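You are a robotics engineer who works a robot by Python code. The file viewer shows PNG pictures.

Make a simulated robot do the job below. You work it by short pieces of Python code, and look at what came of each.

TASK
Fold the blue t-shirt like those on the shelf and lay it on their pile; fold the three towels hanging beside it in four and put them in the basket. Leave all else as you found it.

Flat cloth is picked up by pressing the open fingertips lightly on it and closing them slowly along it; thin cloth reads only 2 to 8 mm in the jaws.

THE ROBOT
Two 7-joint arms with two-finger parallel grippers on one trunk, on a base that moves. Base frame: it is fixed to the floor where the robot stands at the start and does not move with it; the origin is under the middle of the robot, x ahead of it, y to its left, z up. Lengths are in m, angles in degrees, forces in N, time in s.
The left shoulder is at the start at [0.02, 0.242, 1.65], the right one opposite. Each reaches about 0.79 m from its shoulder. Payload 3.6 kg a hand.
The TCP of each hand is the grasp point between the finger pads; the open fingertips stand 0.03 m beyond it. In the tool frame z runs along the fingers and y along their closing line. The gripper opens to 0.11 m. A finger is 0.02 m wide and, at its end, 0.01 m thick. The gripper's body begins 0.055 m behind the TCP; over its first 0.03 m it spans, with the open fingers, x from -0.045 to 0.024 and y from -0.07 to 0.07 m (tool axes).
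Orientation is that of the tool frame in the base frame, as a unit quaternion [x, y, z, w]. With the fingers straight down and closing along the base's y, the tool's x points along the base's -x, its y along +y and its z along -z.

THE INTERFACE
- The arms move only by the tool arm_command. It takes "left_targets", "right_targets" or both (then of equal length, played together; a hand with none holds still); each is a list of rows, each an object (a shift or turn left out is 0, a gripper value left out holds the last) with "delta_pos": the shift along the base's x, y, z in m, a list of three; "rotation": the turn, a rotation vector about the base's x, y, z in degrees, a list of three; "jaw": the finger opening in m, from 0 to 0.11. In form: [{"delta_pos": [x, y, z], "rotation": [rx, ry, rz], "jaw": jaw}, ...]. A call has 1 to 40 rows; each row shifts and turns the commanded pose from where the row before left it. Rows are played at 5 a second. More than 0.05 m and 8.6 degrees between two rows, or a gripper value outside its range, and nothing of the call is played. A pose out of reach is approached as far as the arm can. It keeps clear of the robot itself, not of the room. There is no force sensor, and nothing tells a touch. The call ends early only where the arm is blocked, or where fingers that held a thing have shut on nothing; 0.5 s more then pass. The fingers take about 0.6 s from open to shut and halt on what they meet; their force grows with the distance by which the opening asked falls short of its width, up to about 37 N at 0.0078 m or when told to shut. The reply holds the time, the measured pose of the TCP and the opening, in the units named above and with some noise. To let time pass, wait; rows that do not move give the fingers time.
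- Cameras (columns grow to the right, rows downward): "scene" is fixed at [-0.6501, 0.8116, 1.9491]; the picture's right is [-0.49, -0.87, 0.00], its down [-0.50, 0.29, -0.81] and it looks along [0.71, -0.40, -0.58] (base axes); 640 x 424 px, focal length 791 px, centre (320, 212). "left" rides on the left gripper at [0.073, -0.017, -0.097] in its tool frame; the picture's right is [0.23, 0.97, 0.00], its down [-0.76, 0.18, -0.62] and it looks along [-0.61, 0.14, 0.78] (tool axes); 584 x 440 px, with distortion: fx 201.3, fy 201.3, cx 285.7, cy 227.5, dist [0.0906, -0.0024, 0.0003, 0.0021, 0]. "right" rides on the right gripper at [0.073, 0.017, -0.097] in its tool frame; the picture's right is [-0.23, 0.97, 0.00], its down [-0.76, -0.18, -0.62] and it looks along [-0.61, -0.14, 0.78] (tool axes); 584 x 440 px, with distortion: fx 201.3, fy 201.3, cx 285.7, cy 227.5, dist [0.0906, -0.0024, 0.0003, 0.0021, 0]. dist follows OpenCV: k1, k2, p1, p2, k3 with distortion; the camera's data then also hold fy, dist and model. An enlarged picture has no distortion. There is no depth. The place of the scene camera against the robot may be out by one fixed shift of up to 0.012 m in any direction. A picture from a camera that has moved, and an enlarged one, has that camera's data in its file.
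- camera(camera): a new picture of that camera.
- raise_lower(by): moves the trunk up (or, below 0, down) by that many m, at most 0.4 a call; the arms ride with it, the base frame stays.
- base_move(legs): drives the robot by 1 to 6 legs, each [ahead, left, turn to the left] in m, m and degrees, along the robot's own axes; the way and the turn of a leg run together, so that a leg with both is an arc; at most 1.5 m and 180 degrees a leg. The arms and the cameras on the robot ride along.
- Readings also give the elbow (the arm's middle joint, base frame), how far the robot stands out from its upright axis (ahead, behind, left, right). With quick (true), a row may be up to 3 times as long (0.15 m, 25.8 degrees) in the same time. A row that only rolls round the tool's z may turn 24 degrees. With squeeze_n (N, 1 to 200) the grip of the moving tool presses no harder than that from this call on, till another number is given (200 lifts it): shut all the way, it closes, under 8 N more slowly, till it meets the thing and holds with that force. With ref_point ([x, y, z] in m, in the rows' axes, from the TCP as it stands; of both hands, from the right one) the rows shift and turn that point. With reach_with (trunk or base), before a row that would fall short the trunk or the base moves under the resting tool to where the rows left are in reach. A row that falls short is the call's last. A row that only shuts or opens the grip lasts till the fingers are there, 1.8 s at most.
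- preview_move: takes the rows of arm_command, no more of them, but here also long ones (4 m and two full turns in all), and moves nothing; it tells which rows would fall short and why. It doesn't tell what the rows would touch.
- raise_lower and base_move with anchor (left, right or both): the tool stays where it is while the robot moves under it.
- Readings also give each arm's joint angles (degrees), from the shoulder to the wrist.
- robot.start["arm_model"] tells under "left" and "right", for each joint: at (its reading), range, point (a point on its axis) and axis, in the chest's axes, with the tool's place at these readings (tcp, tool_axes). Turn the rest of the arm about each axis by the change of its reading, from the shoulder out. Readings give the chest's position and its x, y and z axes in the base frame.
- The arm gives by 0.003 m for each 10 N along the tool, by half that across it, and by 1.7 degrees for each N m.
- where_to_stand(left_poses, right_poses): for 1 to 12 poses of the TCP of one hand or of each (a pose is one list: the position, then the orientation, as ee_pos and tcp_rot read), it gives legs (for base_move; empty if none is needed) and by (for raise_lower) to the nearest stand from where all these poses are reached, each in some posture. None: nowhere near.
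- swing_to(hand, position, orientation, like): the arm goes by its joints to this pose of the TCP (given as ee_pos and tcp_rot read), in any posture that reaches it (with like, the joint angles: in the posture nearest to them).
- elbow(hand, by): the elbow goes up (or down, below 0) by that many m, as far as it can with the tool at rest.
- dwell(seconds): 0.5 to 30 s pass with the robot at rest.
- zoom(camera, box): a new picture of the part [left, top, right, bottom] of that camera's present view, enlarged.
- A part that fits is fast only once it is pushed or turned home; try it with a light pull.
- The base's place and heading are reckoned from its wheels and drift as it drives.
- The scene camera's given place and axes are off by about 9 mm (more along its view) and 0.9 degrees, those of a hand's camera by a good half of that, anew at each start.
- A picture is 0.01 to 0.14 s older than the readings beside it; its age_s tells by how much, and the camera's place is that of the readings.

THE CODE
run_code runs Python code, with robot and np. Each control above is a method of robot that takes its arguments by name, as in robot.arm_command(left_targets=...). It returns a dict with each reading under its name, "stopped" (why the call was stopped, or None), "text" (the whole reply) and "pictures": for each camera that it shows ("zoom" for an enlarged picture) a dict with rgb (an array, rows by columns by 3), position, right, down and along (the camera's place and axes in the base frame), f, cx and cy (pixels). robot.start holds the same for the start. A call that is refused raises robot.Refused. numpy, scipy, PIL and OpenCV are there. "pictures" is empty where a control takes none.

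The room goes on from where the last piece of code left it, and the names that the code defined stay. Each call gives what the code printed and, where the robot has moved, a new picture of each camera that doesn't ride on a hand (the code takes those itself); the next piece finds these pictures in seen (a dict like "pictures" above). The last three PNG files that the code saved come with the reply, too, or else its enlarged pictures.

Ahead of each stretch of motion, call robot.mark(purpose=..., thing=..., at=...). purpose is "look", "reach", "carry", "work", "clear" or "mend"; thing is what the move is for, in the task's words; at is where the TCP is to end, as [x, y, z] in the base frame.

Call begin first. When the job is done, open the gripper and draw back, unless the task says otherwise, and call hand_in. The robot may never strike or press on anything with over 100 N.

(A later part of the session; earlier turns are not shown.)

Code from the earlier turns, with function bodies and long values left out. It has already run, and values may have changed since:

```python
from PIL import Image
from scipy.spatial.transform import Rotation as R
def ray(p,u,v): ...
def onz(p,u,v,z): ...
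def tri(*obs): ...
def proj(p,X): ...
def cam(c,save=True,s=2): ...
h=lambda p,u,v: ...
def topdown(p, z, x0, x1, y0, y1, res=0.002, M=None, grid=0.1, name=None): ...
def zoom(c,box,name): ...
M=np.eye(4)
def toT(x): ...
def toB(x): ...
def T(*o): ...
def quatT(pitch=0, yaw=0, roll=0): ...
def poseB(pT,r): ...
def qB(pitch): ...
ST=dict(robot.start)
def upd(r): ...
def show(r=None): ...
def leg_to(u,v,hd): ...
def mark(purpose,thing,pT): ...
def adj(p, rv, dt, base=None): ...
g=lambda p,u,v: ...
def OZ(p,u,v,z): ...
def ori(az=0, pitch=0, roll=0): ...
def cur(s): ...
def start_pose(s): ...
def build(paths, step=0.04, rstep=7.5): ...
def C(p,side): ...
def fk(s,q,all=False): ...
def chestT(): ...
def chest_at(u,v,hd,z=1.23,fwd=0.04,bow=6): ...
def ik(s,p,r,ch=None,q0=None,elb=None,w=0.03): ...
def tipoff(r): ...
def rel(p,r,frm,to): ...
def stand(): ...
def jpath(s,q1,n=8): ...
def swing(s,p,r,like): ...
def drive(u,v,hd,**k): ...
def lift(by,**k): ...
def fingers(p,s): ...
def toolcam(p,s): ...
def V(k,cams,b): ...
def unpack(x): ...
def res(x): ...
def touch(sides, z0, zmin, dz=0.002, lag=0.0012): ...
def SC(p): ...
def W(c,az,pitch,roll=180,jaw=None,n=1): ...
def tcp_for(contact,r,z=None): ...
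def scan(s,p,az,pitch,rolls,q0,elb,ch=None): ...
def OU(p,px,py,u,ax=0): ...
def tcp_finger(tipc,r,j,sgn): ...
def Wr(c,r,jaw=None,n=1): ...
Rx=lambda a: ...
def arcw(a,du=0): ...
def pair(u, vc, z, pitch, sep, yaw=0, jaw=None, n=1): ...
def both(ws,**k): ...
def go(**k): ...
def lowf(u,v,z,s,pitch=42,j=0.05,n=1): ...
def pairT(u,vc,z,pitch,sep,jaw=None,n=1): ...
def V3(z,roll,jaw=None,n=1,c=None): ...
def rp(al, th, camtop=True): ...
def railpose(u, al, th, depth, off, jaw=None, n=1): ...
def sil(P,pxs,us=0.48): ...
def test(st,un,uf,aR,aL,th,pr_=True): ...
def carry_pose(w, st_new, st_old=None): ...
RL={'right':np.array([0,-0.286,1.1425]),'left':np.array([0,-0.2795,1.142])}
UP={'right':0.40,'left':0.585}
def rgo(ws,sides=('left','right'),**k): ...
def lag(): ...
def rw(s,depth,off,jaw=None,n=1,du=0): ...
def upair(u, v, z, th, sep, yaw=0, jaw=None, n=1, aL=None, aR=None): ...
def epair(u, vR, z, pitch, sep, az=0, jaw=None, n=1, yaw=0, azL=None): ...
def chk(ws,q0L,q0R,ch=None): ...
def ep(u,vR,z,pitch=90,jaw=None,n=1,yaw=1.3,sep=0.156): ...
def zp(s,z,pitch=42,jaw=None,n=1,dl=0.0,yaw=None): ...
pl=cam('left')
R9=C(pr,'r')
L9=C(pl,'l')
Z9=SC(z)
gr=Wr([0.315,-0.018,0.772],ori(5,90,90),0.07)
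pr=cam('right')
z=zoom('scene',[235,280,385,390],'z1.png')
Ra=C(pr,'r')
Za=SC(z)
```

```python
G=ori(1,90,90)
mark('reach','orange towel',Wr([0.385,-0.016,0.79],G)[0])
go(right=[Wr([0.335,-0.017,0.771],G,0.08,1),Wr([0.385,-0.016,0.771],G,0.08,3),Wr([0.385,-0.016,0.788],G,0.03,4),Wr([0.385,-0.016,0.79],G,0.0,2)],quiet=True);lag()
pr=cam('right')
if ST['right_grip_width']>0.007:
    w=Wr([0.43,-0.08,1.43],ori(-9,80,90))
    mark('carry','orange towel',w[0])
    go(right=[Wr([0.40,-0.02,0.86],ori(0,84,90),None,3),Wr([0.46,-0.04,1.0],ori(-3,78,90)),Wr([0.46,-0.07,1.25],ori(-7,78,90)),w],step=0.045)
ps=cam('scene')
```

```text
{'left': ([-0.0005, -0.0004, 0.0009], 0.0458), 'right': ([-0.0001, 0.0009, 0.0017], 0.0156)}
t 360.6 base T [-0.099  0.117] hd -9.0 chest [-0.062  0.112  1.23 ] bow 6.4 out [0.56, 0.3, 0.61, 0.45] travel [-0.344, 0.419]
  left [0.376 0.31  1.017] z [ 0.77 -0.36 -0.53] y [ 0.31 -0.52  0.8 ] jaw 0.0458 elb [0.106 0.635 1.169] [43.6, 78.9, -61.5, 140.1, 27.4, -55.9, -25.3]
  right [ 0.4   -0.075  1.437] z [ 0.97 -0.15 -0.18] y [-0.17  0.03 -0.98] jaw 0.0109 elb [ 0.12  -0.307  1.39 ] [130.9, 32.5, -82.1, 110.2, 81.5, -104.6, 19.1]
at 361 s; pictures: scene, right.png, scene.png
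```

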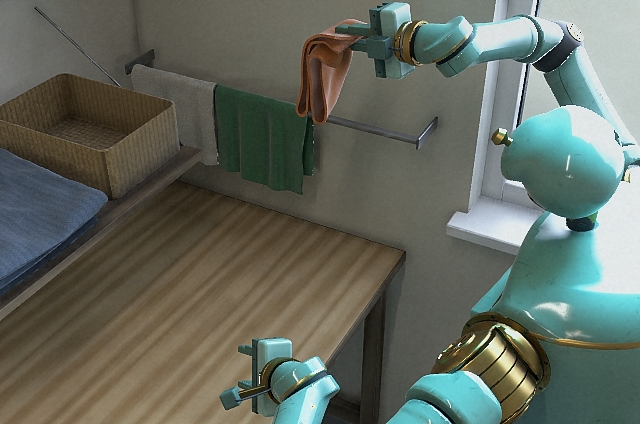

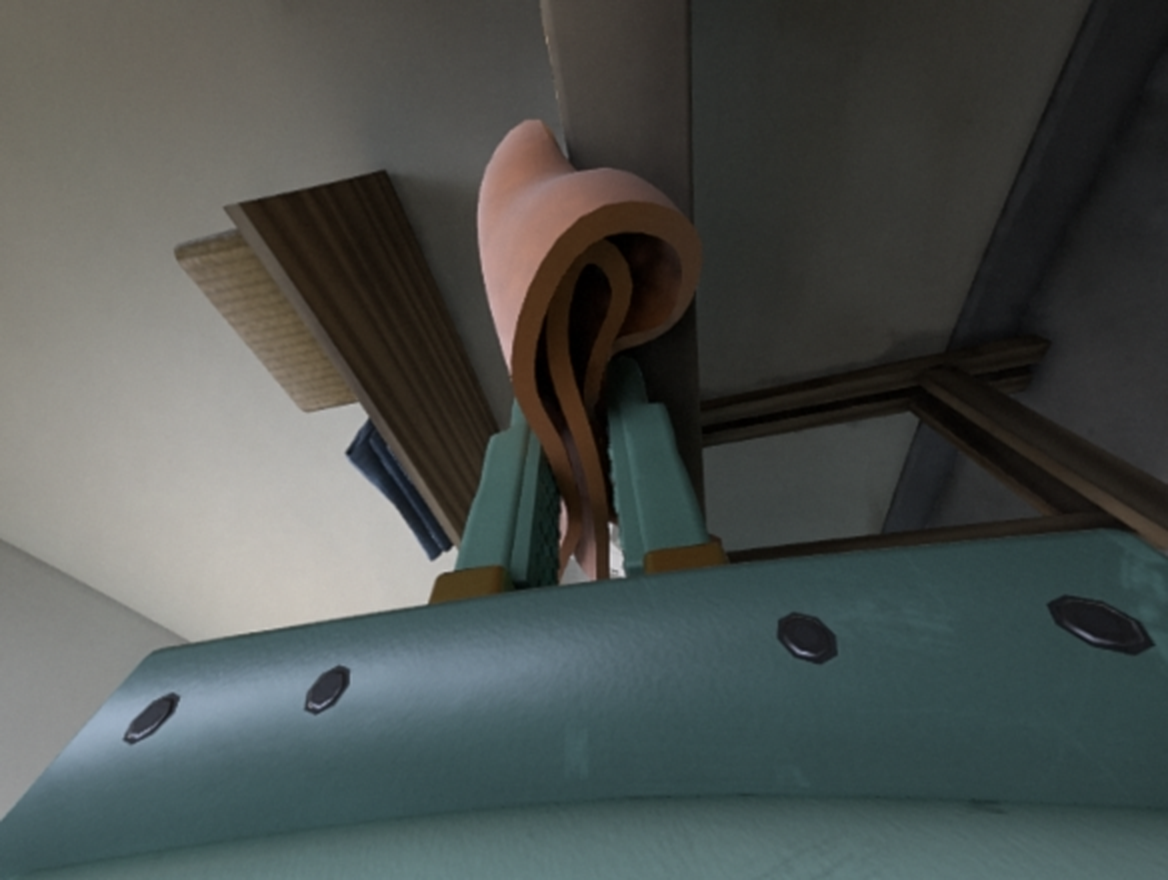

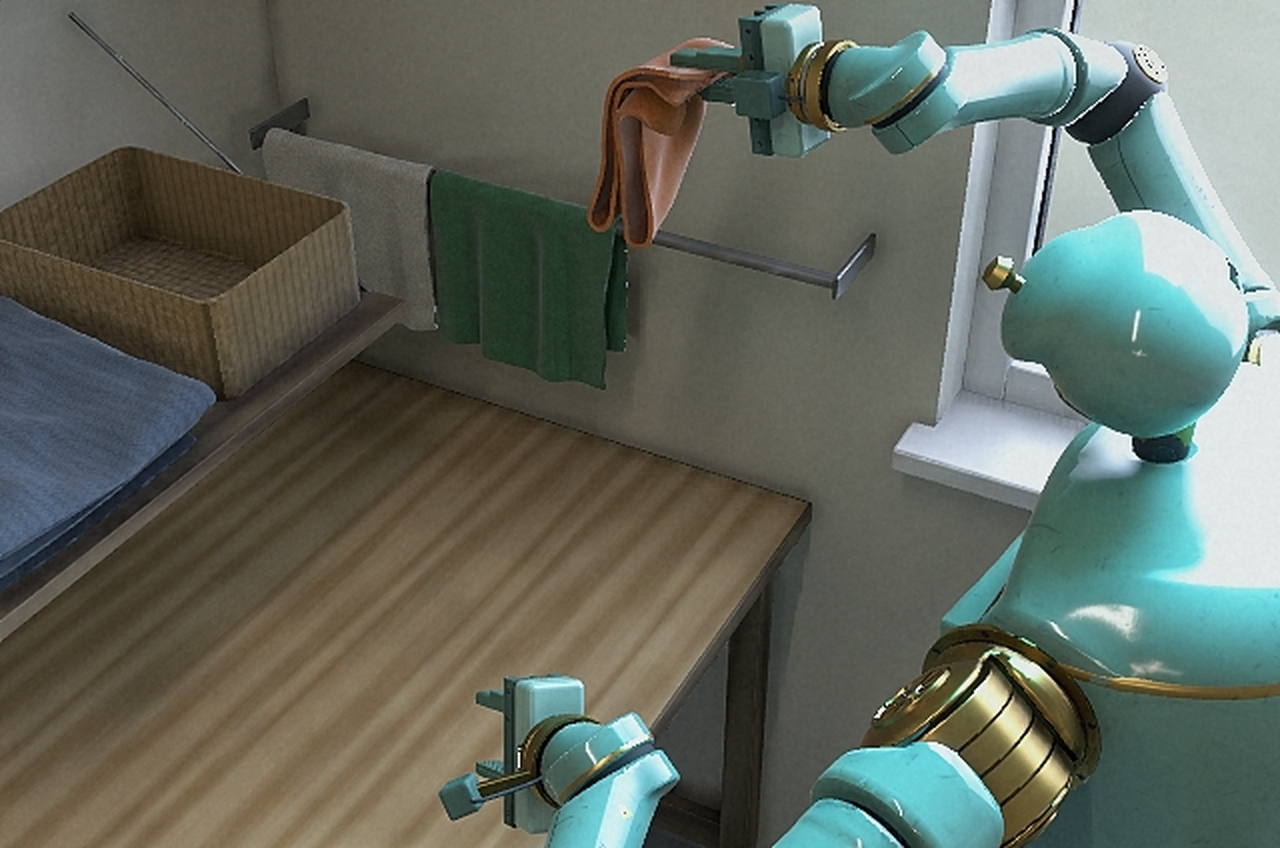

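```python
z=zoom('scene',[270,5,400,135],'z1.png');pr=cam('right');pl=cam('left')
```

```text
at 364 s; pictures: z1.png, right.png, left.png
```

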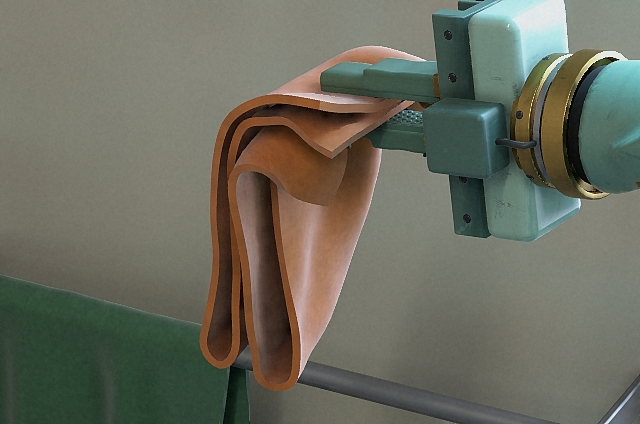

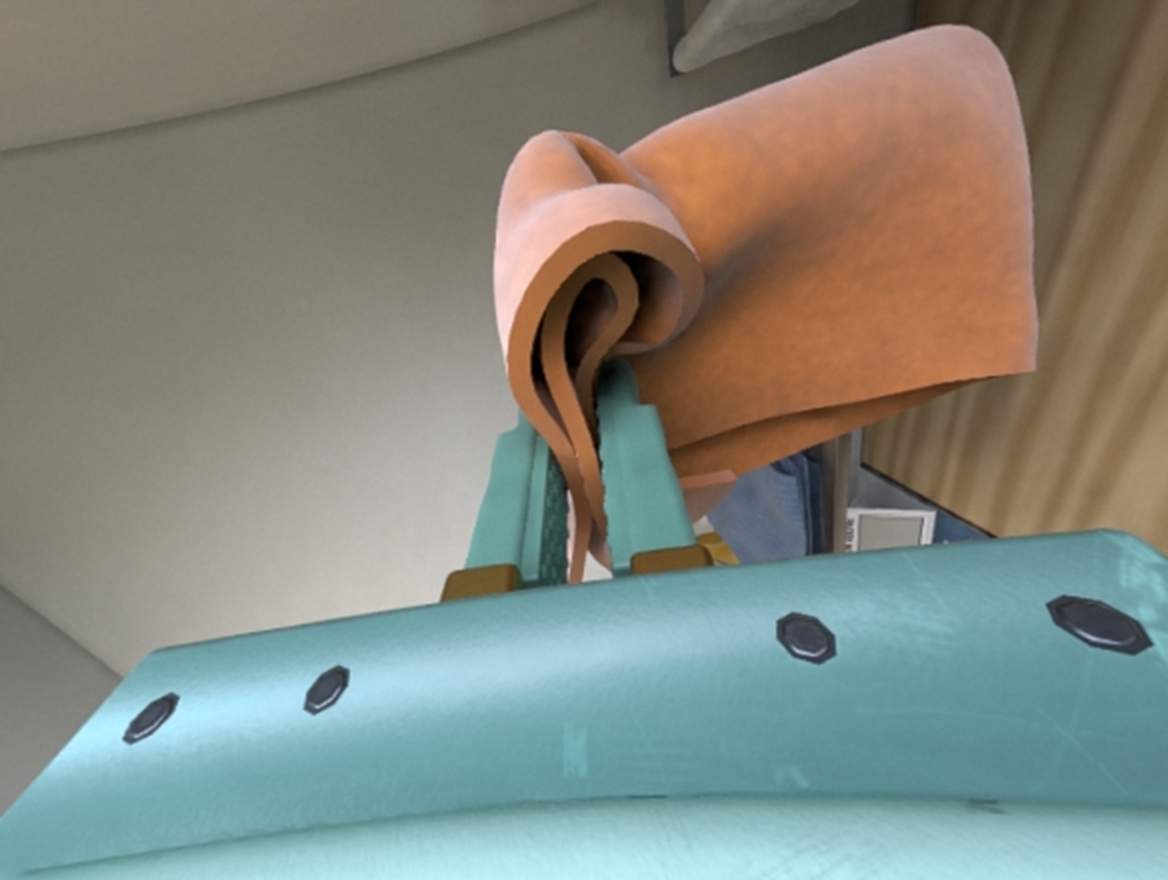

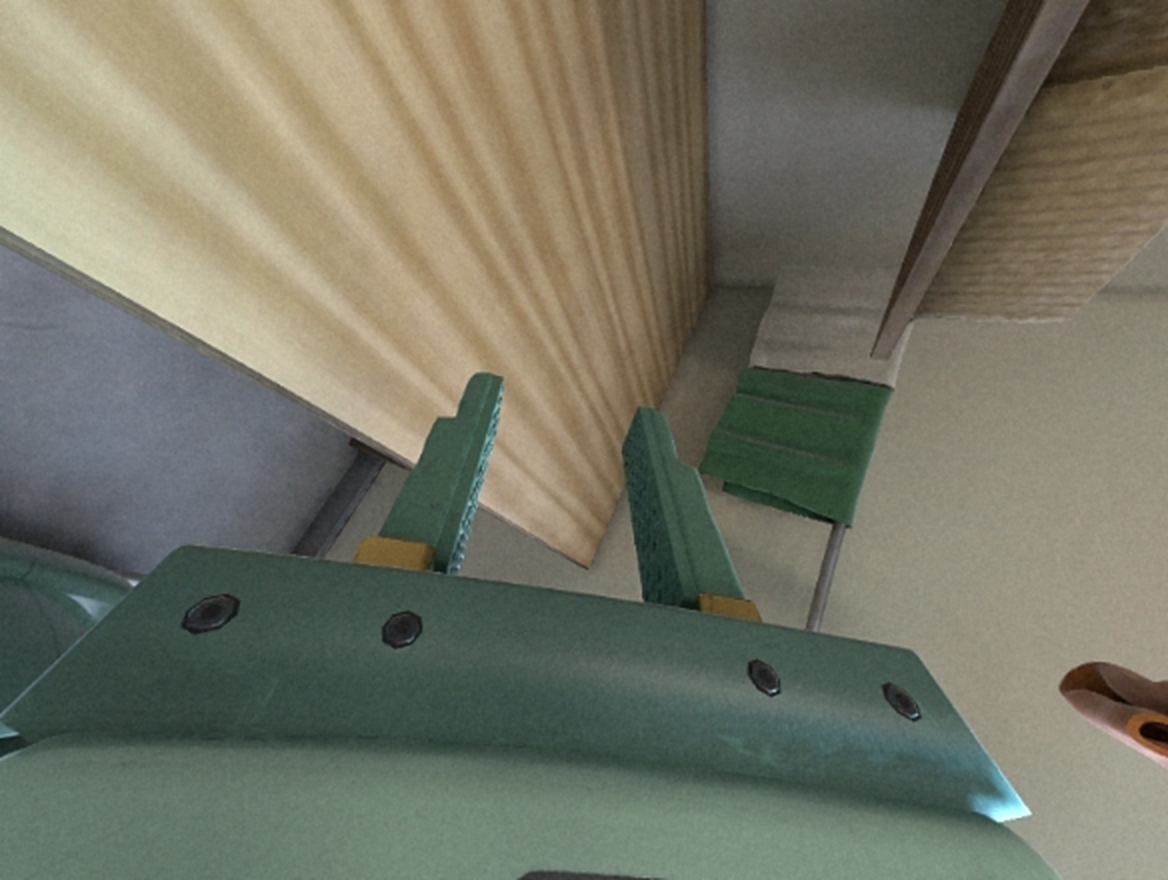

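```python
z=zoom('scene',[295,20,365,80],'z1.png');z2=zoom('right',[270,130,420,270],'z2.png')
for n in('z1.png','z2.png'):
    im=np.array(Image.open(n)).astype(float);im=255*(im/255)**0.7;Image.fromarray(im.astype('u1')).resize((im.shape[1]*2,im.shape[0]*2),Image.LANCZOS).save(n)
```

```text
at 364 s; pictures: z1.png, z2.png
```

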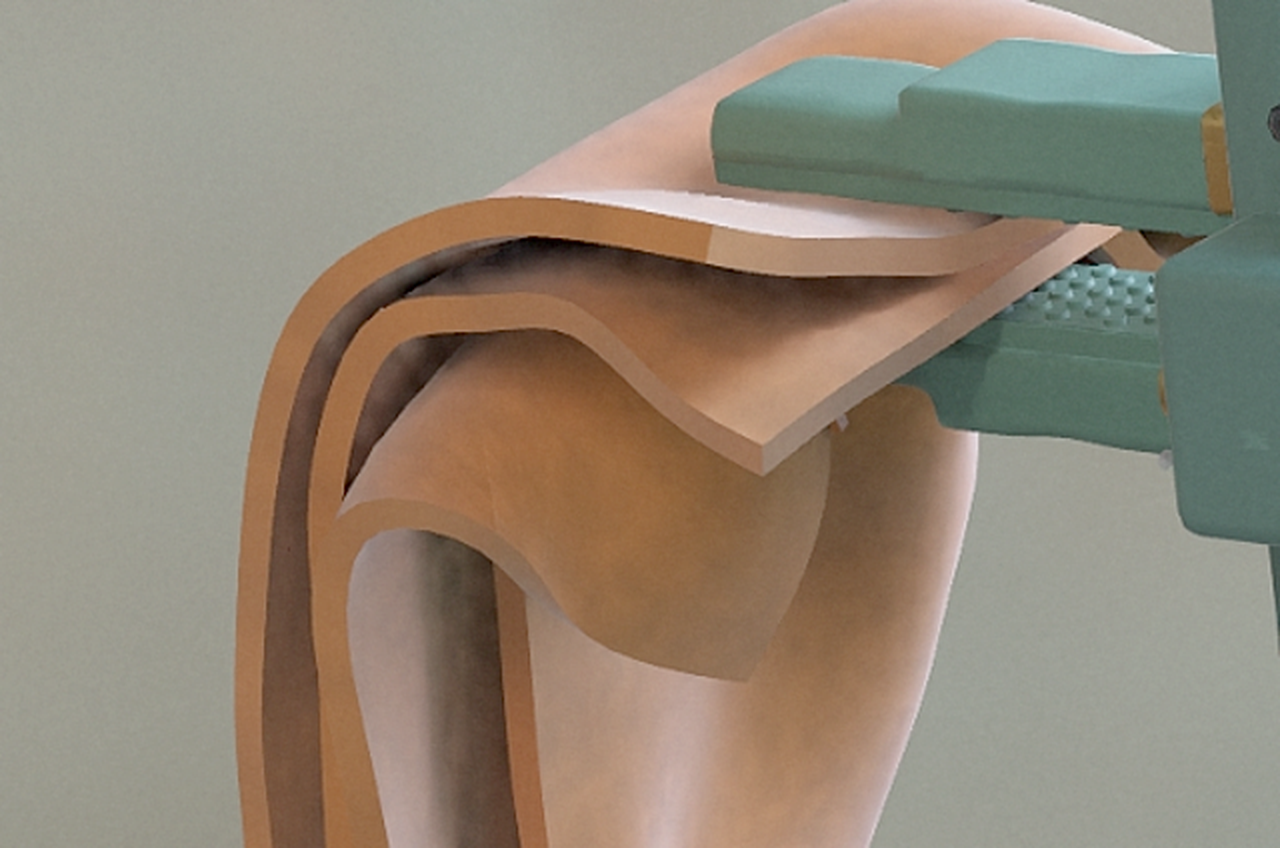

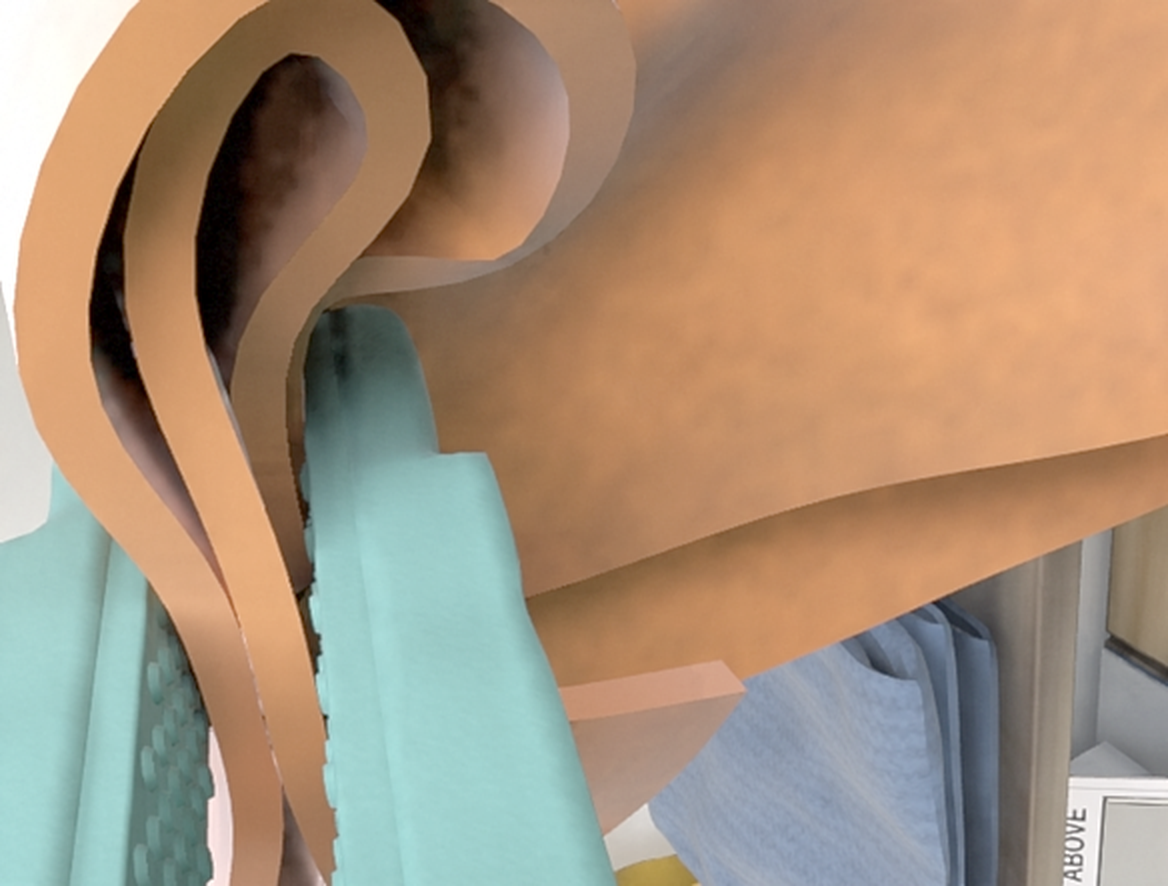

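```python
w=Wr([0.93,0.042,1.42],ori(0,76,90))
mark('carry','orange towel',w[0])
drive(0.185,0.17,8);print(ST['stopped'])
go(right=[w])
ps=cam('scene');pr=cam('right')
```

```text
t 368.0 base T [0.181 0.17 ] hd 7.6 chest [0.221 0.177 1.23 ] bow 6.4 out [0.56, 0.3, 0.61, 0.45] travel [-0.344, 0.419]
  left [0.583 0.494 1.017] z [ 0.84 -0.12 -0.53] y [ 0.45 -0.41  0.8 ] jaw 0.0458 elb [0.229 0.725 1.169] [43.7, 78.9, -61.5, 140.1, 27.5, -55.9, -25.3]
  right [0.718 0.132 1.437] z [ 0.98  0.14 -0.17] y [-0.17 -0.02 -0.98] jaw 0.0109 elb [ 0.518 -0.172  1.389] [130.8, 32.5, -82.2, 110.2, 81.2, -104.6, 19.3]
None
t 370.1 base T [0.181 0.17 ] hd 7.6 chest [0.221 0.176 1.231] bow 6.4 out [0.73, 0.3, 0.61, 0.44] travel [-0.344, 0.419]
  left [0.582 0.493 1.017] z [ 0.84 -0.12 -0.53] y [ 0.45 -0.41  0.8 ] jaw 0.0458 elb [0.229 0.725 1.169] [43.6, 78.9, -61.5, 140.1, 27.4, -55.9, -25.3]
  right [0.901 0.041 1.428] z [ 0.97 -0.   -0.24] y [-0.24 -0.01 -0.97] jaw 0.0109 elb [ 0.546 -0.157  1.348] [120.5, 30.3, -82.7, 73.4, 66.4, -78.1, -12.7]
at 372 s; pictures: scene, scene.png, right.png
```

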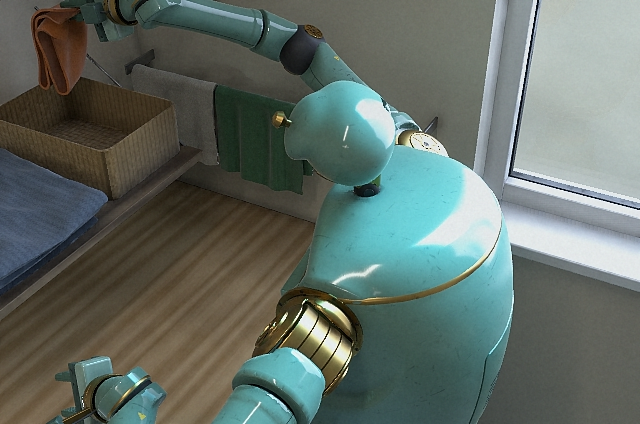

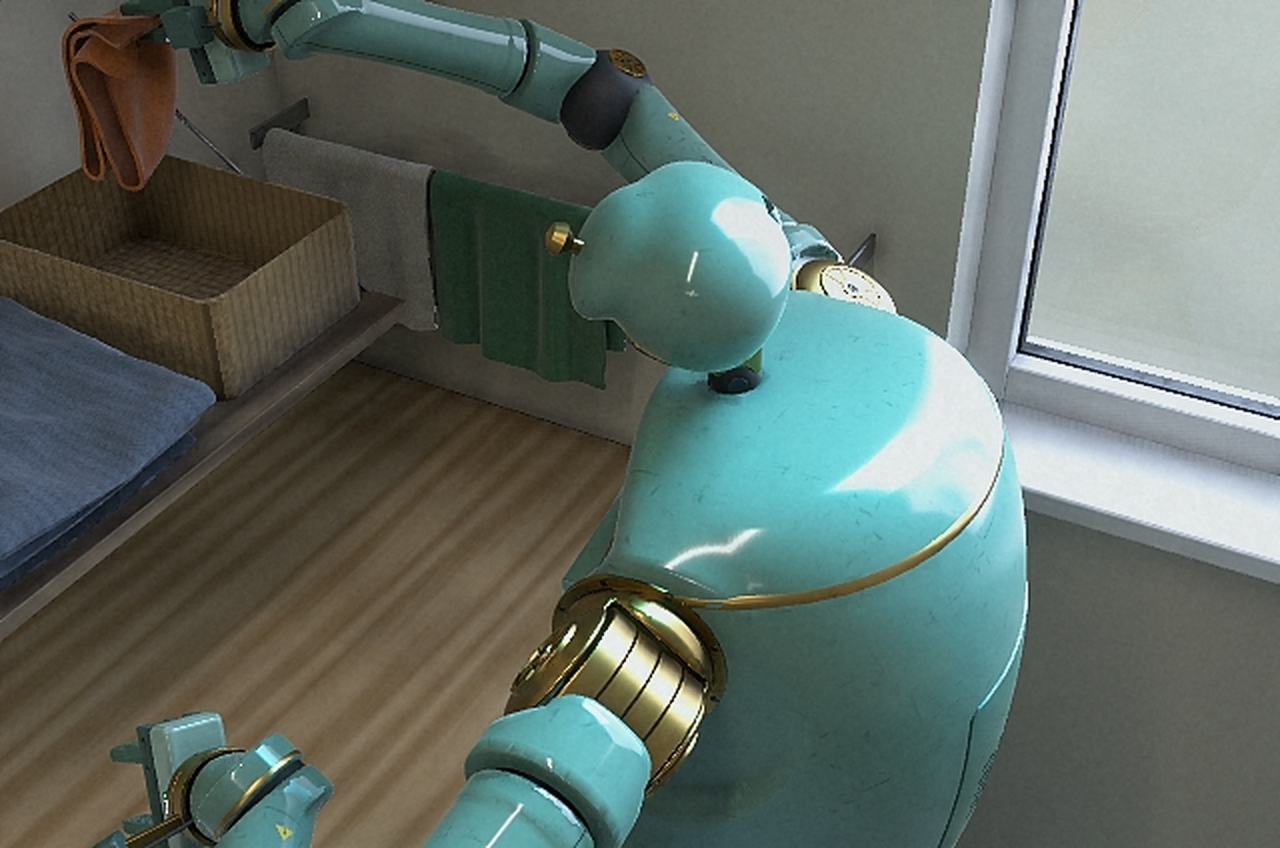

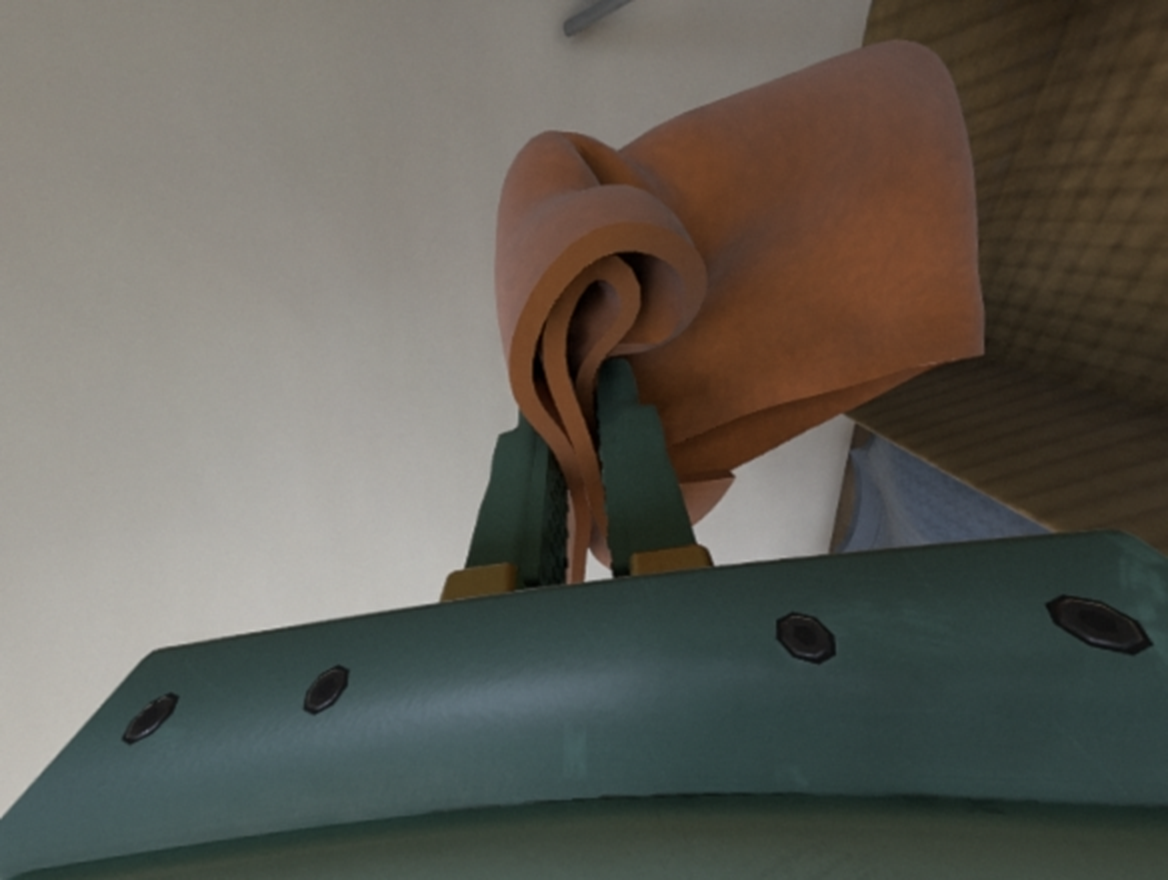

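```python
Rb=C(pr,'r');S=SC(ps)
print('low loop B corner',T(h(Rb,984,352),h(S,135,189)))
print('A corner',[OZ(*h(Rb,925,45),zz) for zz in (1.26,1.275)])
print('rim',[OZ(*h(Rb,*px),1.235) for px in [(845,413),(950,472),(1050,528),(862,45),(868,2)]])
print('floor',[OZ(*h(Rb,*px),1.125) for px in [(1000,350),(1160,412),(1040,130),(1075,15)]])
print('scene rim',[OZ(*h(S,*px),1.235) for px in [(2,243),(100,272),(200,300),(275,252),(345,205),(250,180),(2,212),(60,180)]])
print('stay',OU(*h(Rb,568,30),1.115),OU(*h(S,70,14),1.115))
```

```text
low loop B corner (array([0.923, 0.074, 1.276]), [0.0035, 0.0035])
A corner [array([ 1.001, -0.01 ,  1.26 ]), array([ 0.985, -0.011,  1.275])]
rim [array([1.016, 0.17 , 1.235]), array([0.947, 0.169, 1.235]), array([0.905, 0.169, 1.235]), array([ 1.061, -0.013,  1.235]), array([ 1.062, -0.027,  1.235])]
floor [array([1.023, 0.165, 1.125]), array([0.948, 0.173, 1.125]), array([1.055, 0.048, 1.125]), array([1.062, 0.006, 1.125])]
scene rim [array([1.013, 0.161, 1.235]), array([0.893, 0.158, 1.235]), array([0.78 , 0.153, 1.235]), array([0.777, 0.053, 1.235]), array([ 0.777, -0.054,  1.235]), array([ 0.894, -0.053,  1.235]), array([1.06 , 0.116, 1.235]), array([1.062, 0.039, 1.235])]
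stay [ 1.115  -0.0547  1.3588] [ 1.115  -0.0653  1.3634]
at 372 s; pictures: none, as the robot has not moved
```

```python
def bk(u,z,pitch,jaw=None,n=1,v=0.06,az=0): return Wr([u,v,z],ori(az,pitch,90),jaw,n)
ws=[bk(0.975,1.385,75),bk(0.99,1.33,73),bk(1.02,1.292,70,n=3),bk(1.012,1.268,66,n=2),bk(0.983,1.238,58,n=2),bk(0.94,1.20,45,n=3),bk(0.897,1.17,29,n=3),bk(0.872,1.157,17,n=3)]
mark('carry','orange towel',ws[-1][0])
go(right=ws,step=0.03);lag()
ps=cam('scene');pr=cam('right')
```

```text
t 376.5 base T [0.181 0.17 ] hd 7.6 chest [0.222 0.177 1.226] bow 6.6 out [0.7, 0.3, 0.61, 0.39] travel [-0.344, 0.419]
  left [0.583 0.494 1.017] z [ 0.84 -0.12 -0.53] y [ 0.45 -0.41  0.8 ] jaw 0.0458 elb [0.23  0.726 1.167] [44.2, 79.2, -61.1, 140.7, 28.3, -56.2, -25.4]
  right [0.864 0.06  1.186] z [ 0.29 -0.   -0.96] y [-0.96  0.   -0.29] jaw 0.0109 elb [ 0.578 -0.099  1.291] [108.6, 19.8, -83.6, 51.7, 118.5, -112.6, -14.1]
{'right': ([0.0003, 0.0001, 0.0001], 0.0109)}
at 377 s; pictures: scene, scene.png, right.png
```

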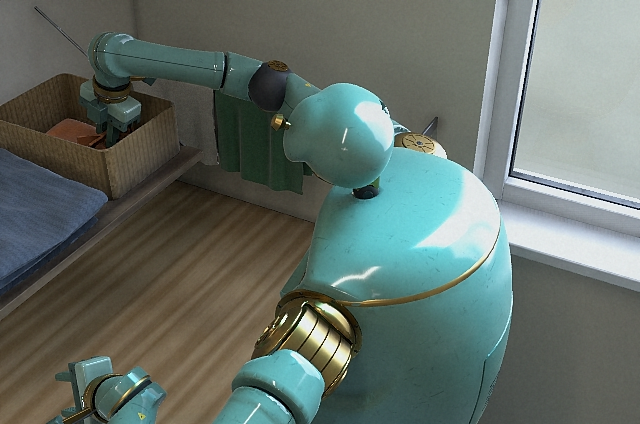

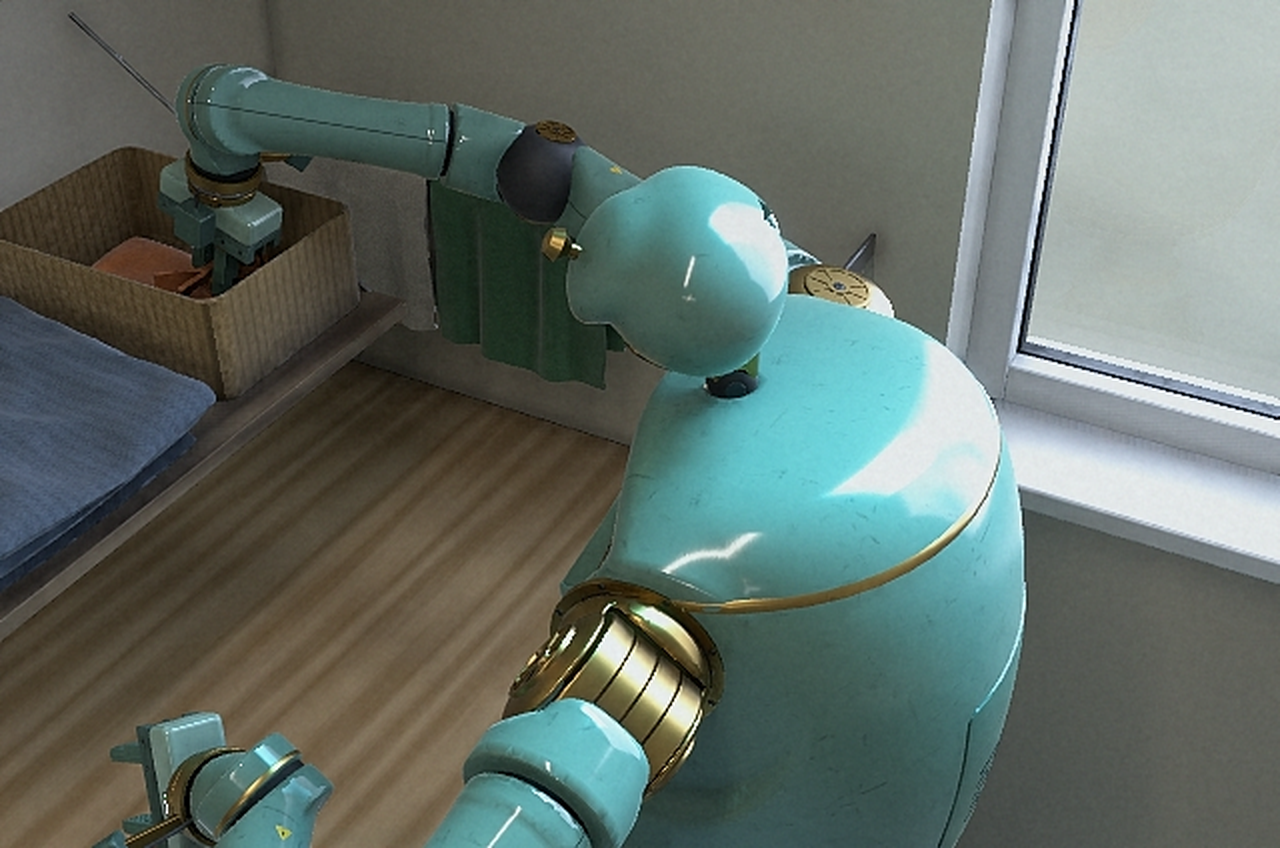

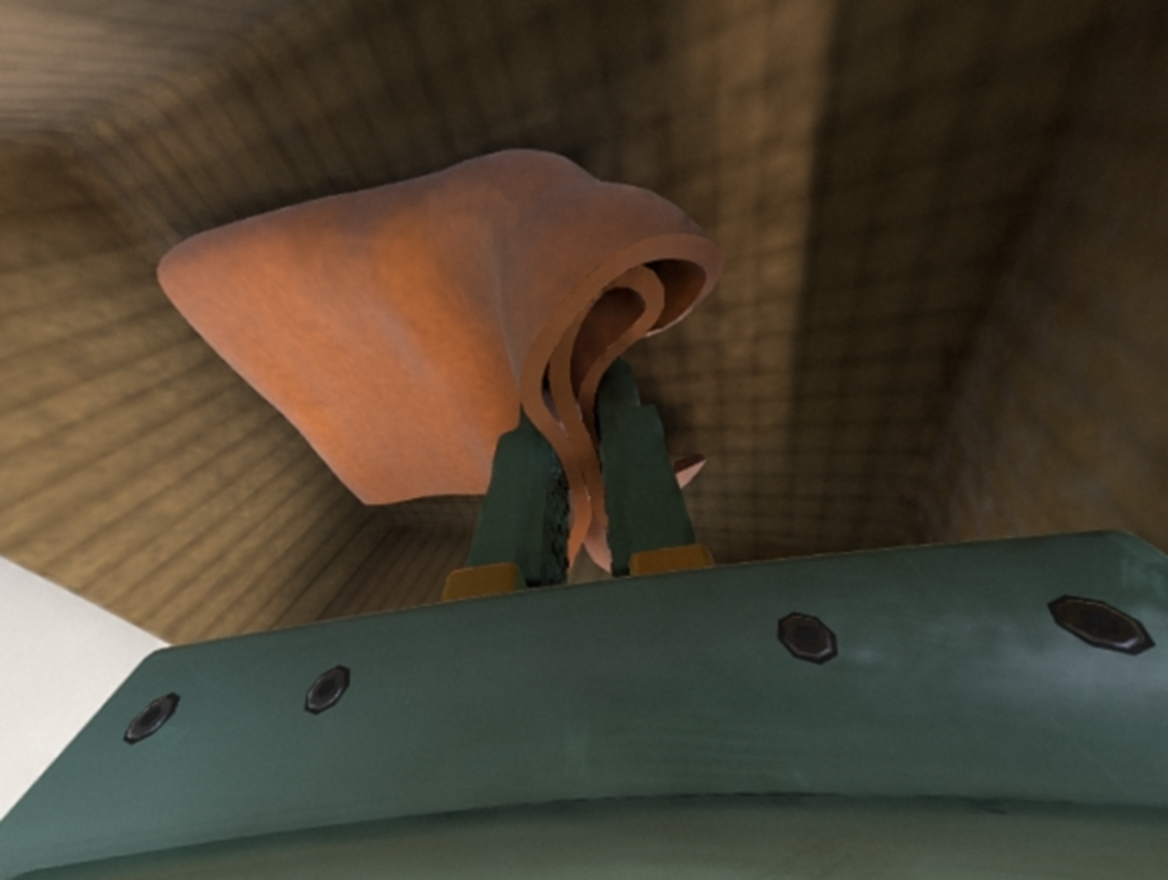

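```python
ws=[bk(0.868,1.165,15,0.04,3),bk(0.855,1.21,14,0.045,3),bk(0.85,1.29,22,None,3)]
mark('clear','orange towel',ws[-1][0])
go(right=ws)
ps=cam('scene',False);pr=cam('right');z=zoom('scene',[0,60,190,205],'z1.png')
```

```text
t 378.9 base T [0.181 0.17 ] hd 7.6 chest [0.221 0.176 1.23 ] bow 6.4 out [0.68, 0.3, 0.61, 0.37] travel [-0.344, 0.419]
  left [0.582 0.494 1.017] z [ 0.84 -0.12 -0.53] y [ 0.45 -0.41  0.8 ] jaw 0.0458 elb [0.229 0.726 1.169] [43.7, 78.9, -61.4, 140.2, 27.5, -55.9, -25.3]
  right [0.839 0.06  1.318] z [ 0.37  0.   -0.93] y [-0.93 -0.   -0.37] jaw 0.046 elb [ 0.556 -0.086  1.36 ] [121.2, 17.0, -82.2, 46.7, 126.9, -124.1, -10.2]
at 379 s; pictures: scene, right.png, z1.png
```

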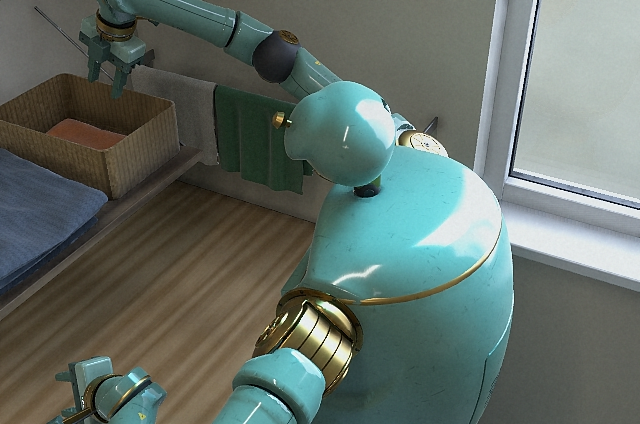

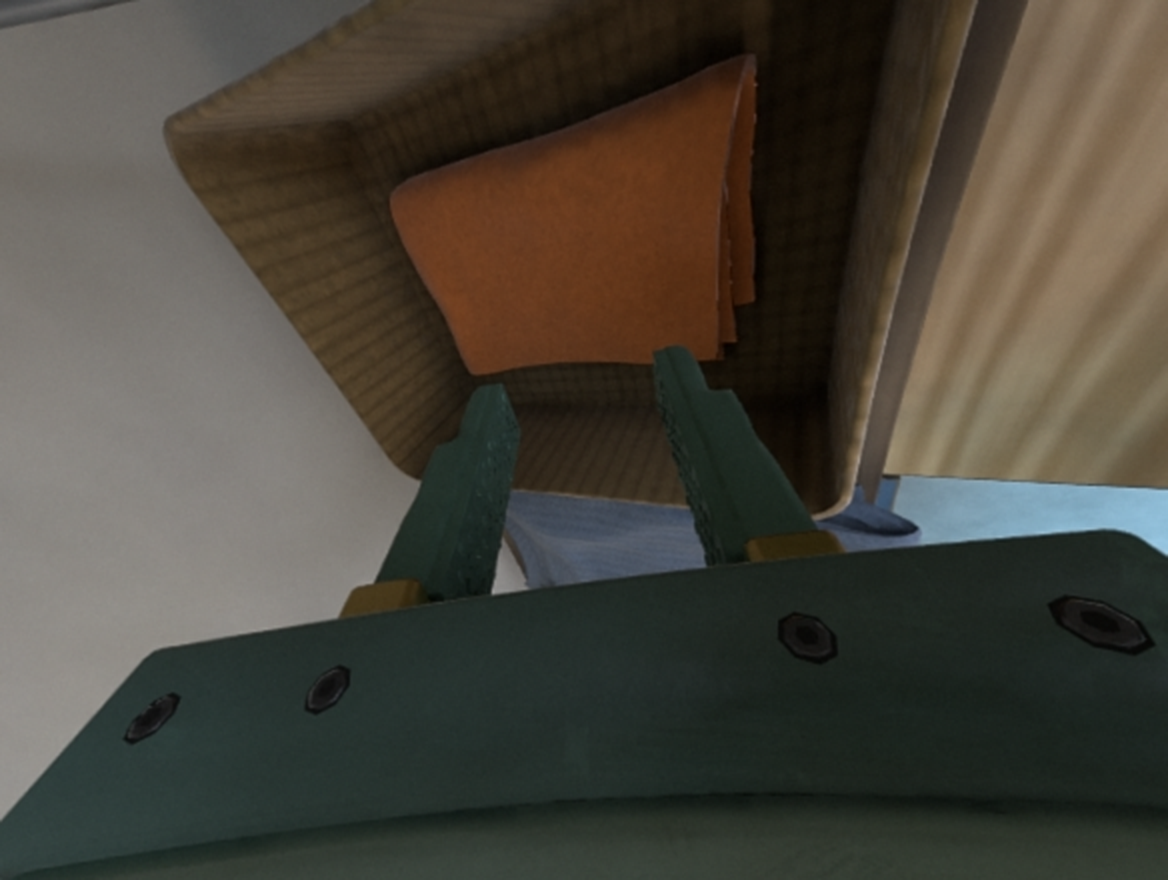

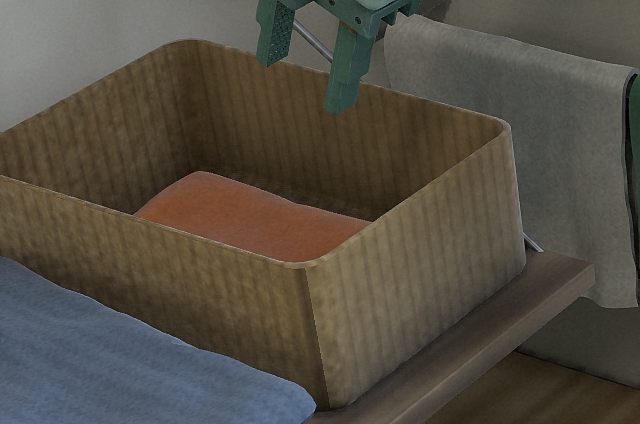

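```python
CT={'right':False,'left':True};AL={'right':25,'left':33};THR=55
def rw(s,depth,off,jaw=None,n=1,du=0):
    t=np.radians(THR);w=np.array([0,-np.sin(t),-np.cos(t)]);b=np.array([0,-np.cos(t),np.sin(t)])
    return Wr(RL[s]+[UP[s]+du,0,0]+depth*w+off*b,rp(AL[s],THR,CT[s]),jaw,n)
def upair(u,v,z,th,sep,yaw=0,jaw=None,n=1):
    Z=R.from_euler('z',yaw,degrees=True);c=np.array([u,v,z])
    return Wr(c+Z.apply([sep,0,0]),Z*rp(AL['left'],th,CT['left']),jaw,n),Wr(c,Z*rp(AL['right'],th,CT['right']),jaw,n)
RL={'right':np.array([0,-0.28,1.1425]),'left':np.array([0,-0.277,1.142])};UP={'right':0.635,'left':0.815}
for st in [(0.10,0.12,-40),(0.11,0.13,-35),(0.13,0.14,-38),(0.14,0.16,-38)]:
    print(st)
    chk([(rw('left',0.024,0),rw('right',0.024,0)),upair(0.60,-0.1,1.2,45,0.18)],[103,16,-94,64,77,-44,-57],[85,10,-70,90,80,-140,70],chest_at(*st))
```

```text
(0.1, 0.12, -40)
 l [ 99.  17. -96.  49.  72. -38. -62.] e0.000 elb[0.58 0.12 1.24] wr[ 0.7  -0.15  1.23]
 r [  93.   -9.  -82.   58.   60. -110.   46.] e0.000 elb[ 0.27 -0.24  1.22] wr[ 0.54 -0.14  1.24]

 l [116.  52. -99.  97.  83. -63. -54.] e0.000 elb[0.6  0.31 1.3 ] wr[0.66 0.03 1.33]
 r [ 116.  -21.  -90.   67.  105. -125.   75.] e0.015 elb[ 0.28 -0.17  1.33] wr[0.49 0.03 1.34]

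(0.11, 0.13, -35)
 l [ 97.   3. -93.  32.  80. -36. -76.] e0.000 elb[0.54 0.1  1.23] wr[ 0.7  -0.15  1.23]
 r [  91.    2.  -79.   71.   63. -119.   52.] e0.000 elb[ 0.29 -0.27  1.21] wr[ 0.54 -0.14  1.24]

 l [114.  43. -97.  92.  83. -62. -54.] e0.000 elb[0.6  0.31 1.3 ] wr[0.66 0.03 1.33]
 r [ 113.  -15.  -87.   72.  109. -137.   85.] e0.000 elb[ 0.31 -0.17  1.32] wr[0.51 0.04 1.34]

(0.13, 0.14, -38)
 l [ 99.  10. -97.  47.  70. -39. -58.] e0.000 elb[0.59 0.12 1.24] wr[ 0.7  -0.15  1.23]
 r [  91.    2.  -79.   73.   63. -119.   51.] e0.000 elb[ 0.29 -0.26  1.21] wr[ 0.54 -0.14  1.24]

 l [ 117.   46. -100.   98.   82.  -65.  -47.] e0.000 elb[0.63 0.32 1.31] wr[0.66 0.03 1.33]
 r [ 115.  -15.  -88.   76.  110. -135.   85.] e0.000 elb[ 0.31 -0.17  1.32] wr[0.51 0.04 1.34]

(0.14, 0.16, -38)
 l [ 99.   5. -97.  40.  72. -39. -60.] e0.000 elb[0.58 0.12 1.24] wr[ 0.7  -0.15  1.23]
 r [  90.    5.  -79.   76.   63. -118.   50.] e0.000 elb[ 0.28 -0.26  1.2 ] wr[ 0.54 -0.14  1.24]

 l [ 117.   42. -101.   97.   81.  -65.  -44.] e0.000 elb[0.64 0.32 1.31] wr[0.66 0.03 1.33]
 r [ 116.  -10.  -90.   81.  111. -133.   85.] e0.000 elb[ 0.31 -0.17  1.33] wr[0.51 0.04 1.34]
at 379 s; pictures: none, as the robot has not moved
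```

```python
stG=(0.115,0.135,-40)
wr1=Wr([0.56,-0.17,1.29],rp(28,40,False),0.045);wl1=Wr([0.68,-0.0,1.27],rp(33,55,True),0.045)
a,b=carry_pose(wl1,stG),carry_pose(wr1,stG);print(a[0].round(3),b[0].round(3))
mark('reach','green towel',wr1[0])
go(left=[a],right=[b],step=0.045)
drive(*stG);print(ST['stopped'])
ps=cam('scene',False);pr=cam('right');pl=cam('left')
```

```text
[0.635 0.498 1.284] [0.684 0.294 1.31 ]
t 381.3 base T [0.181 0.17 ] hd 7.6 chest [0.221 0.176 1.231] bow 6.4 out [0.56, 0.3, 0.59, 0.3] travel [-0.344, 0.419]
  left [0.636 0.498 1.284] z [ 0.87 -0.06 -0.48] y [ 0.42 -0.39  0.82] jaw 0.0458 elb [0.326 0.709 1.223] [86.9, 64.2, -45.8, 128.5, 91.6, -95.5, -34.9]
  right [0.684 0.294 1.31 ] z [ 0.74 -0.04 -0.68] y [-0.56  0.52 -0.64] jaw 0.046 elb [0.508 0.014 1.422] [135.5, -2.5, -96.9, 79.7, 117.7, -109.4, 65.0]
t 383.9 base T [0.12  0.136] hd -39.3 chest [0.147 0.111 1.231] bow 6.4 out [0.56, 0.32, 0.59, 0.3] travel [-0.344, 0.419]
  left [0.665 0.026 1.284] z [ 0.55 -0.68 -0.48] y [ 0.   -0.57  0.82] jaw 0.0458 elb [0.609 0.397 1.223] [86.9, 64.3, -45.8, 128.6, 91.6, -95.5, -34.9]
  right [ 0.548 -0.149  1.31 ] z [ 0.47 -0.56 -0.68] y [-0.    0.77 -0.64] jaw 0.046 elb [ 0.223 -0.21   1.422] [135.5, -2.5, -96.9, 79.6, 117.7, -109.4, 64.9]
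None
at 384 s; pictures: scene, right.png, left.png
```

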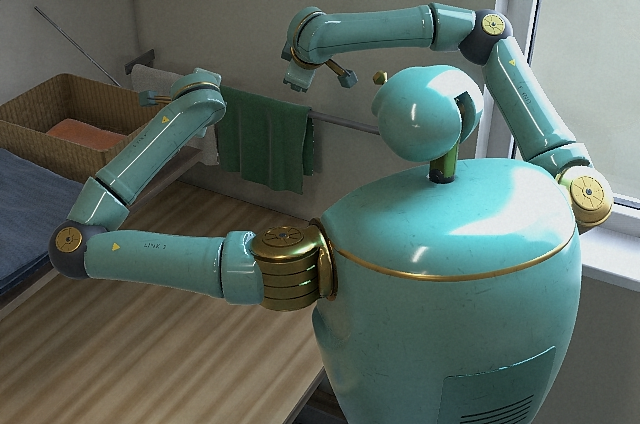

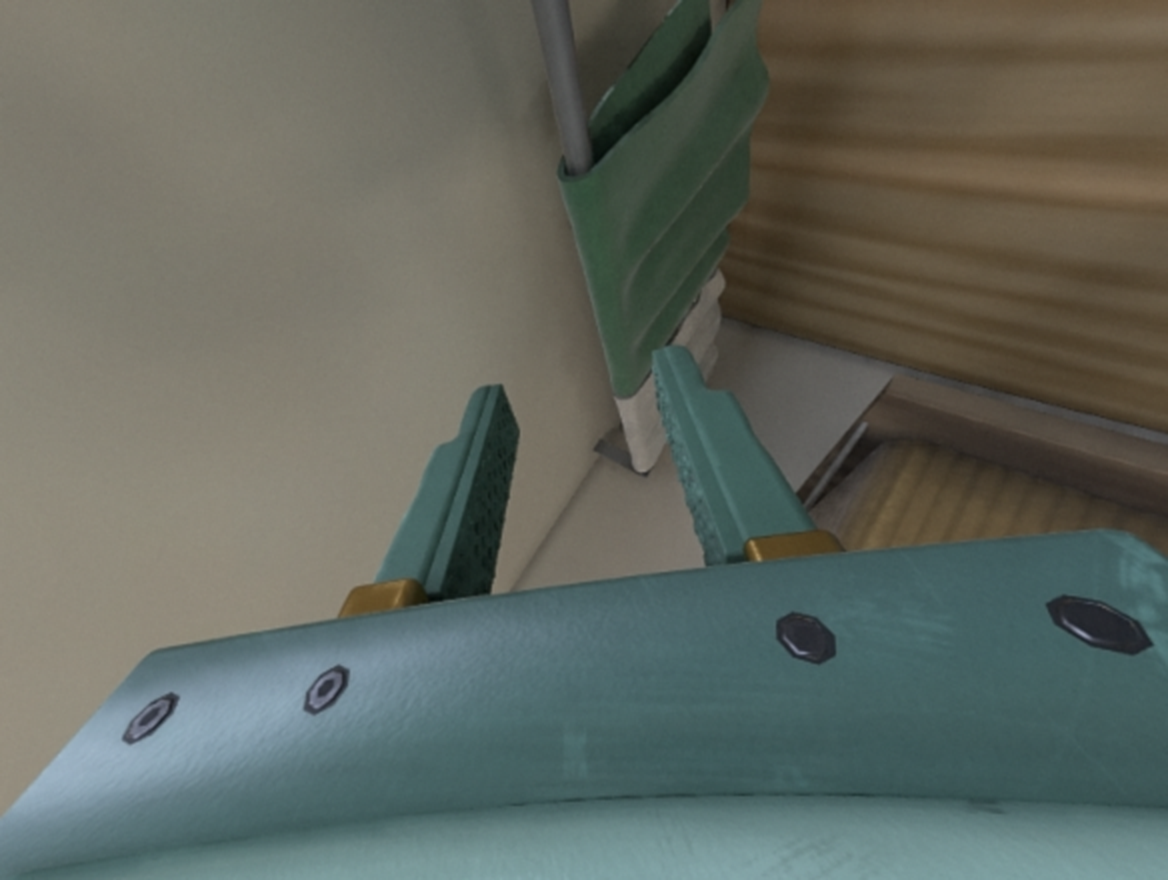

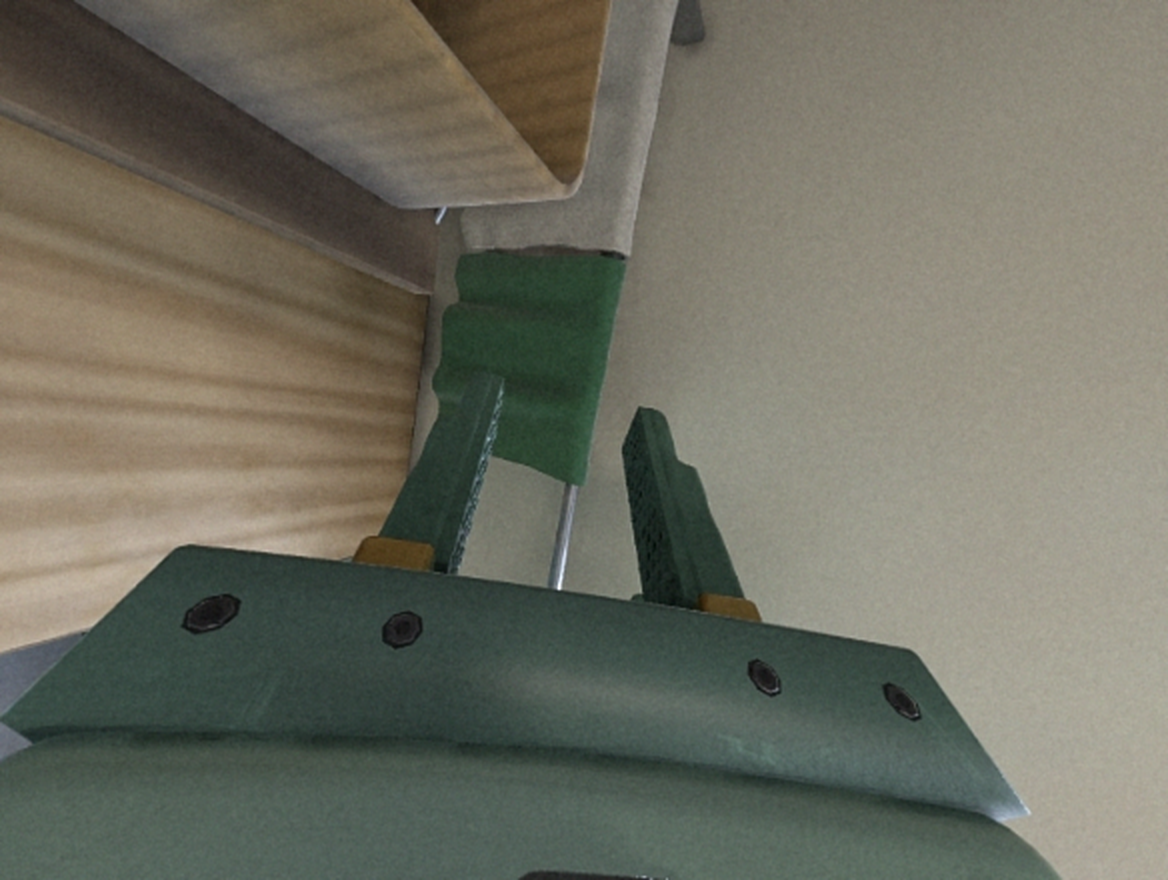

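```python
Rc=C(pr,'r');Lc=C(pl,'l')
print('rail R',[OZ(*h(Rc,*px),1.142) for px in [(548,5),(565,100),(578,162)]])
print('rail L',[OZ(*h(Lc,*px),1.142) for px in [(570,490),(556,585)]])
print('near top',T(h(Rc,560,178),h(Lc,584,486)),'far top',T(h(Rc,617,398),h(Lc,626,261)))
print('basket corner',OZ(*h(Lc,572,192),1.235),'shelf corner',OZ(*h(Lc,430,292),1.10),OZ(*h(Rc,890,377),1.10))
```

```text
rail R [array([ 0.548, -0.281,  1.142]), array([ 0.581, -0.28 ,  1.142]), array([ 0.61 , -0.277,  1.142])]
rail L [array([ 0.605, -0.269,  1.142]), array([ 0.49 , -0.284,  1.142])]
near top (array([ 0.612, -0.283,  1.152]), [0.0012, 0.0012]) far top (array([ 0.853, -0.267,  1.153]), [0.0015, 0.0015])
basket corner [ 0.774 -0.023  1.235] shelf corner [ 0.746 -0.074  1.1  ] [ 0.749 -0.063  1.1  ]
at 384 s; pictures: none, as the robot has not moved
```

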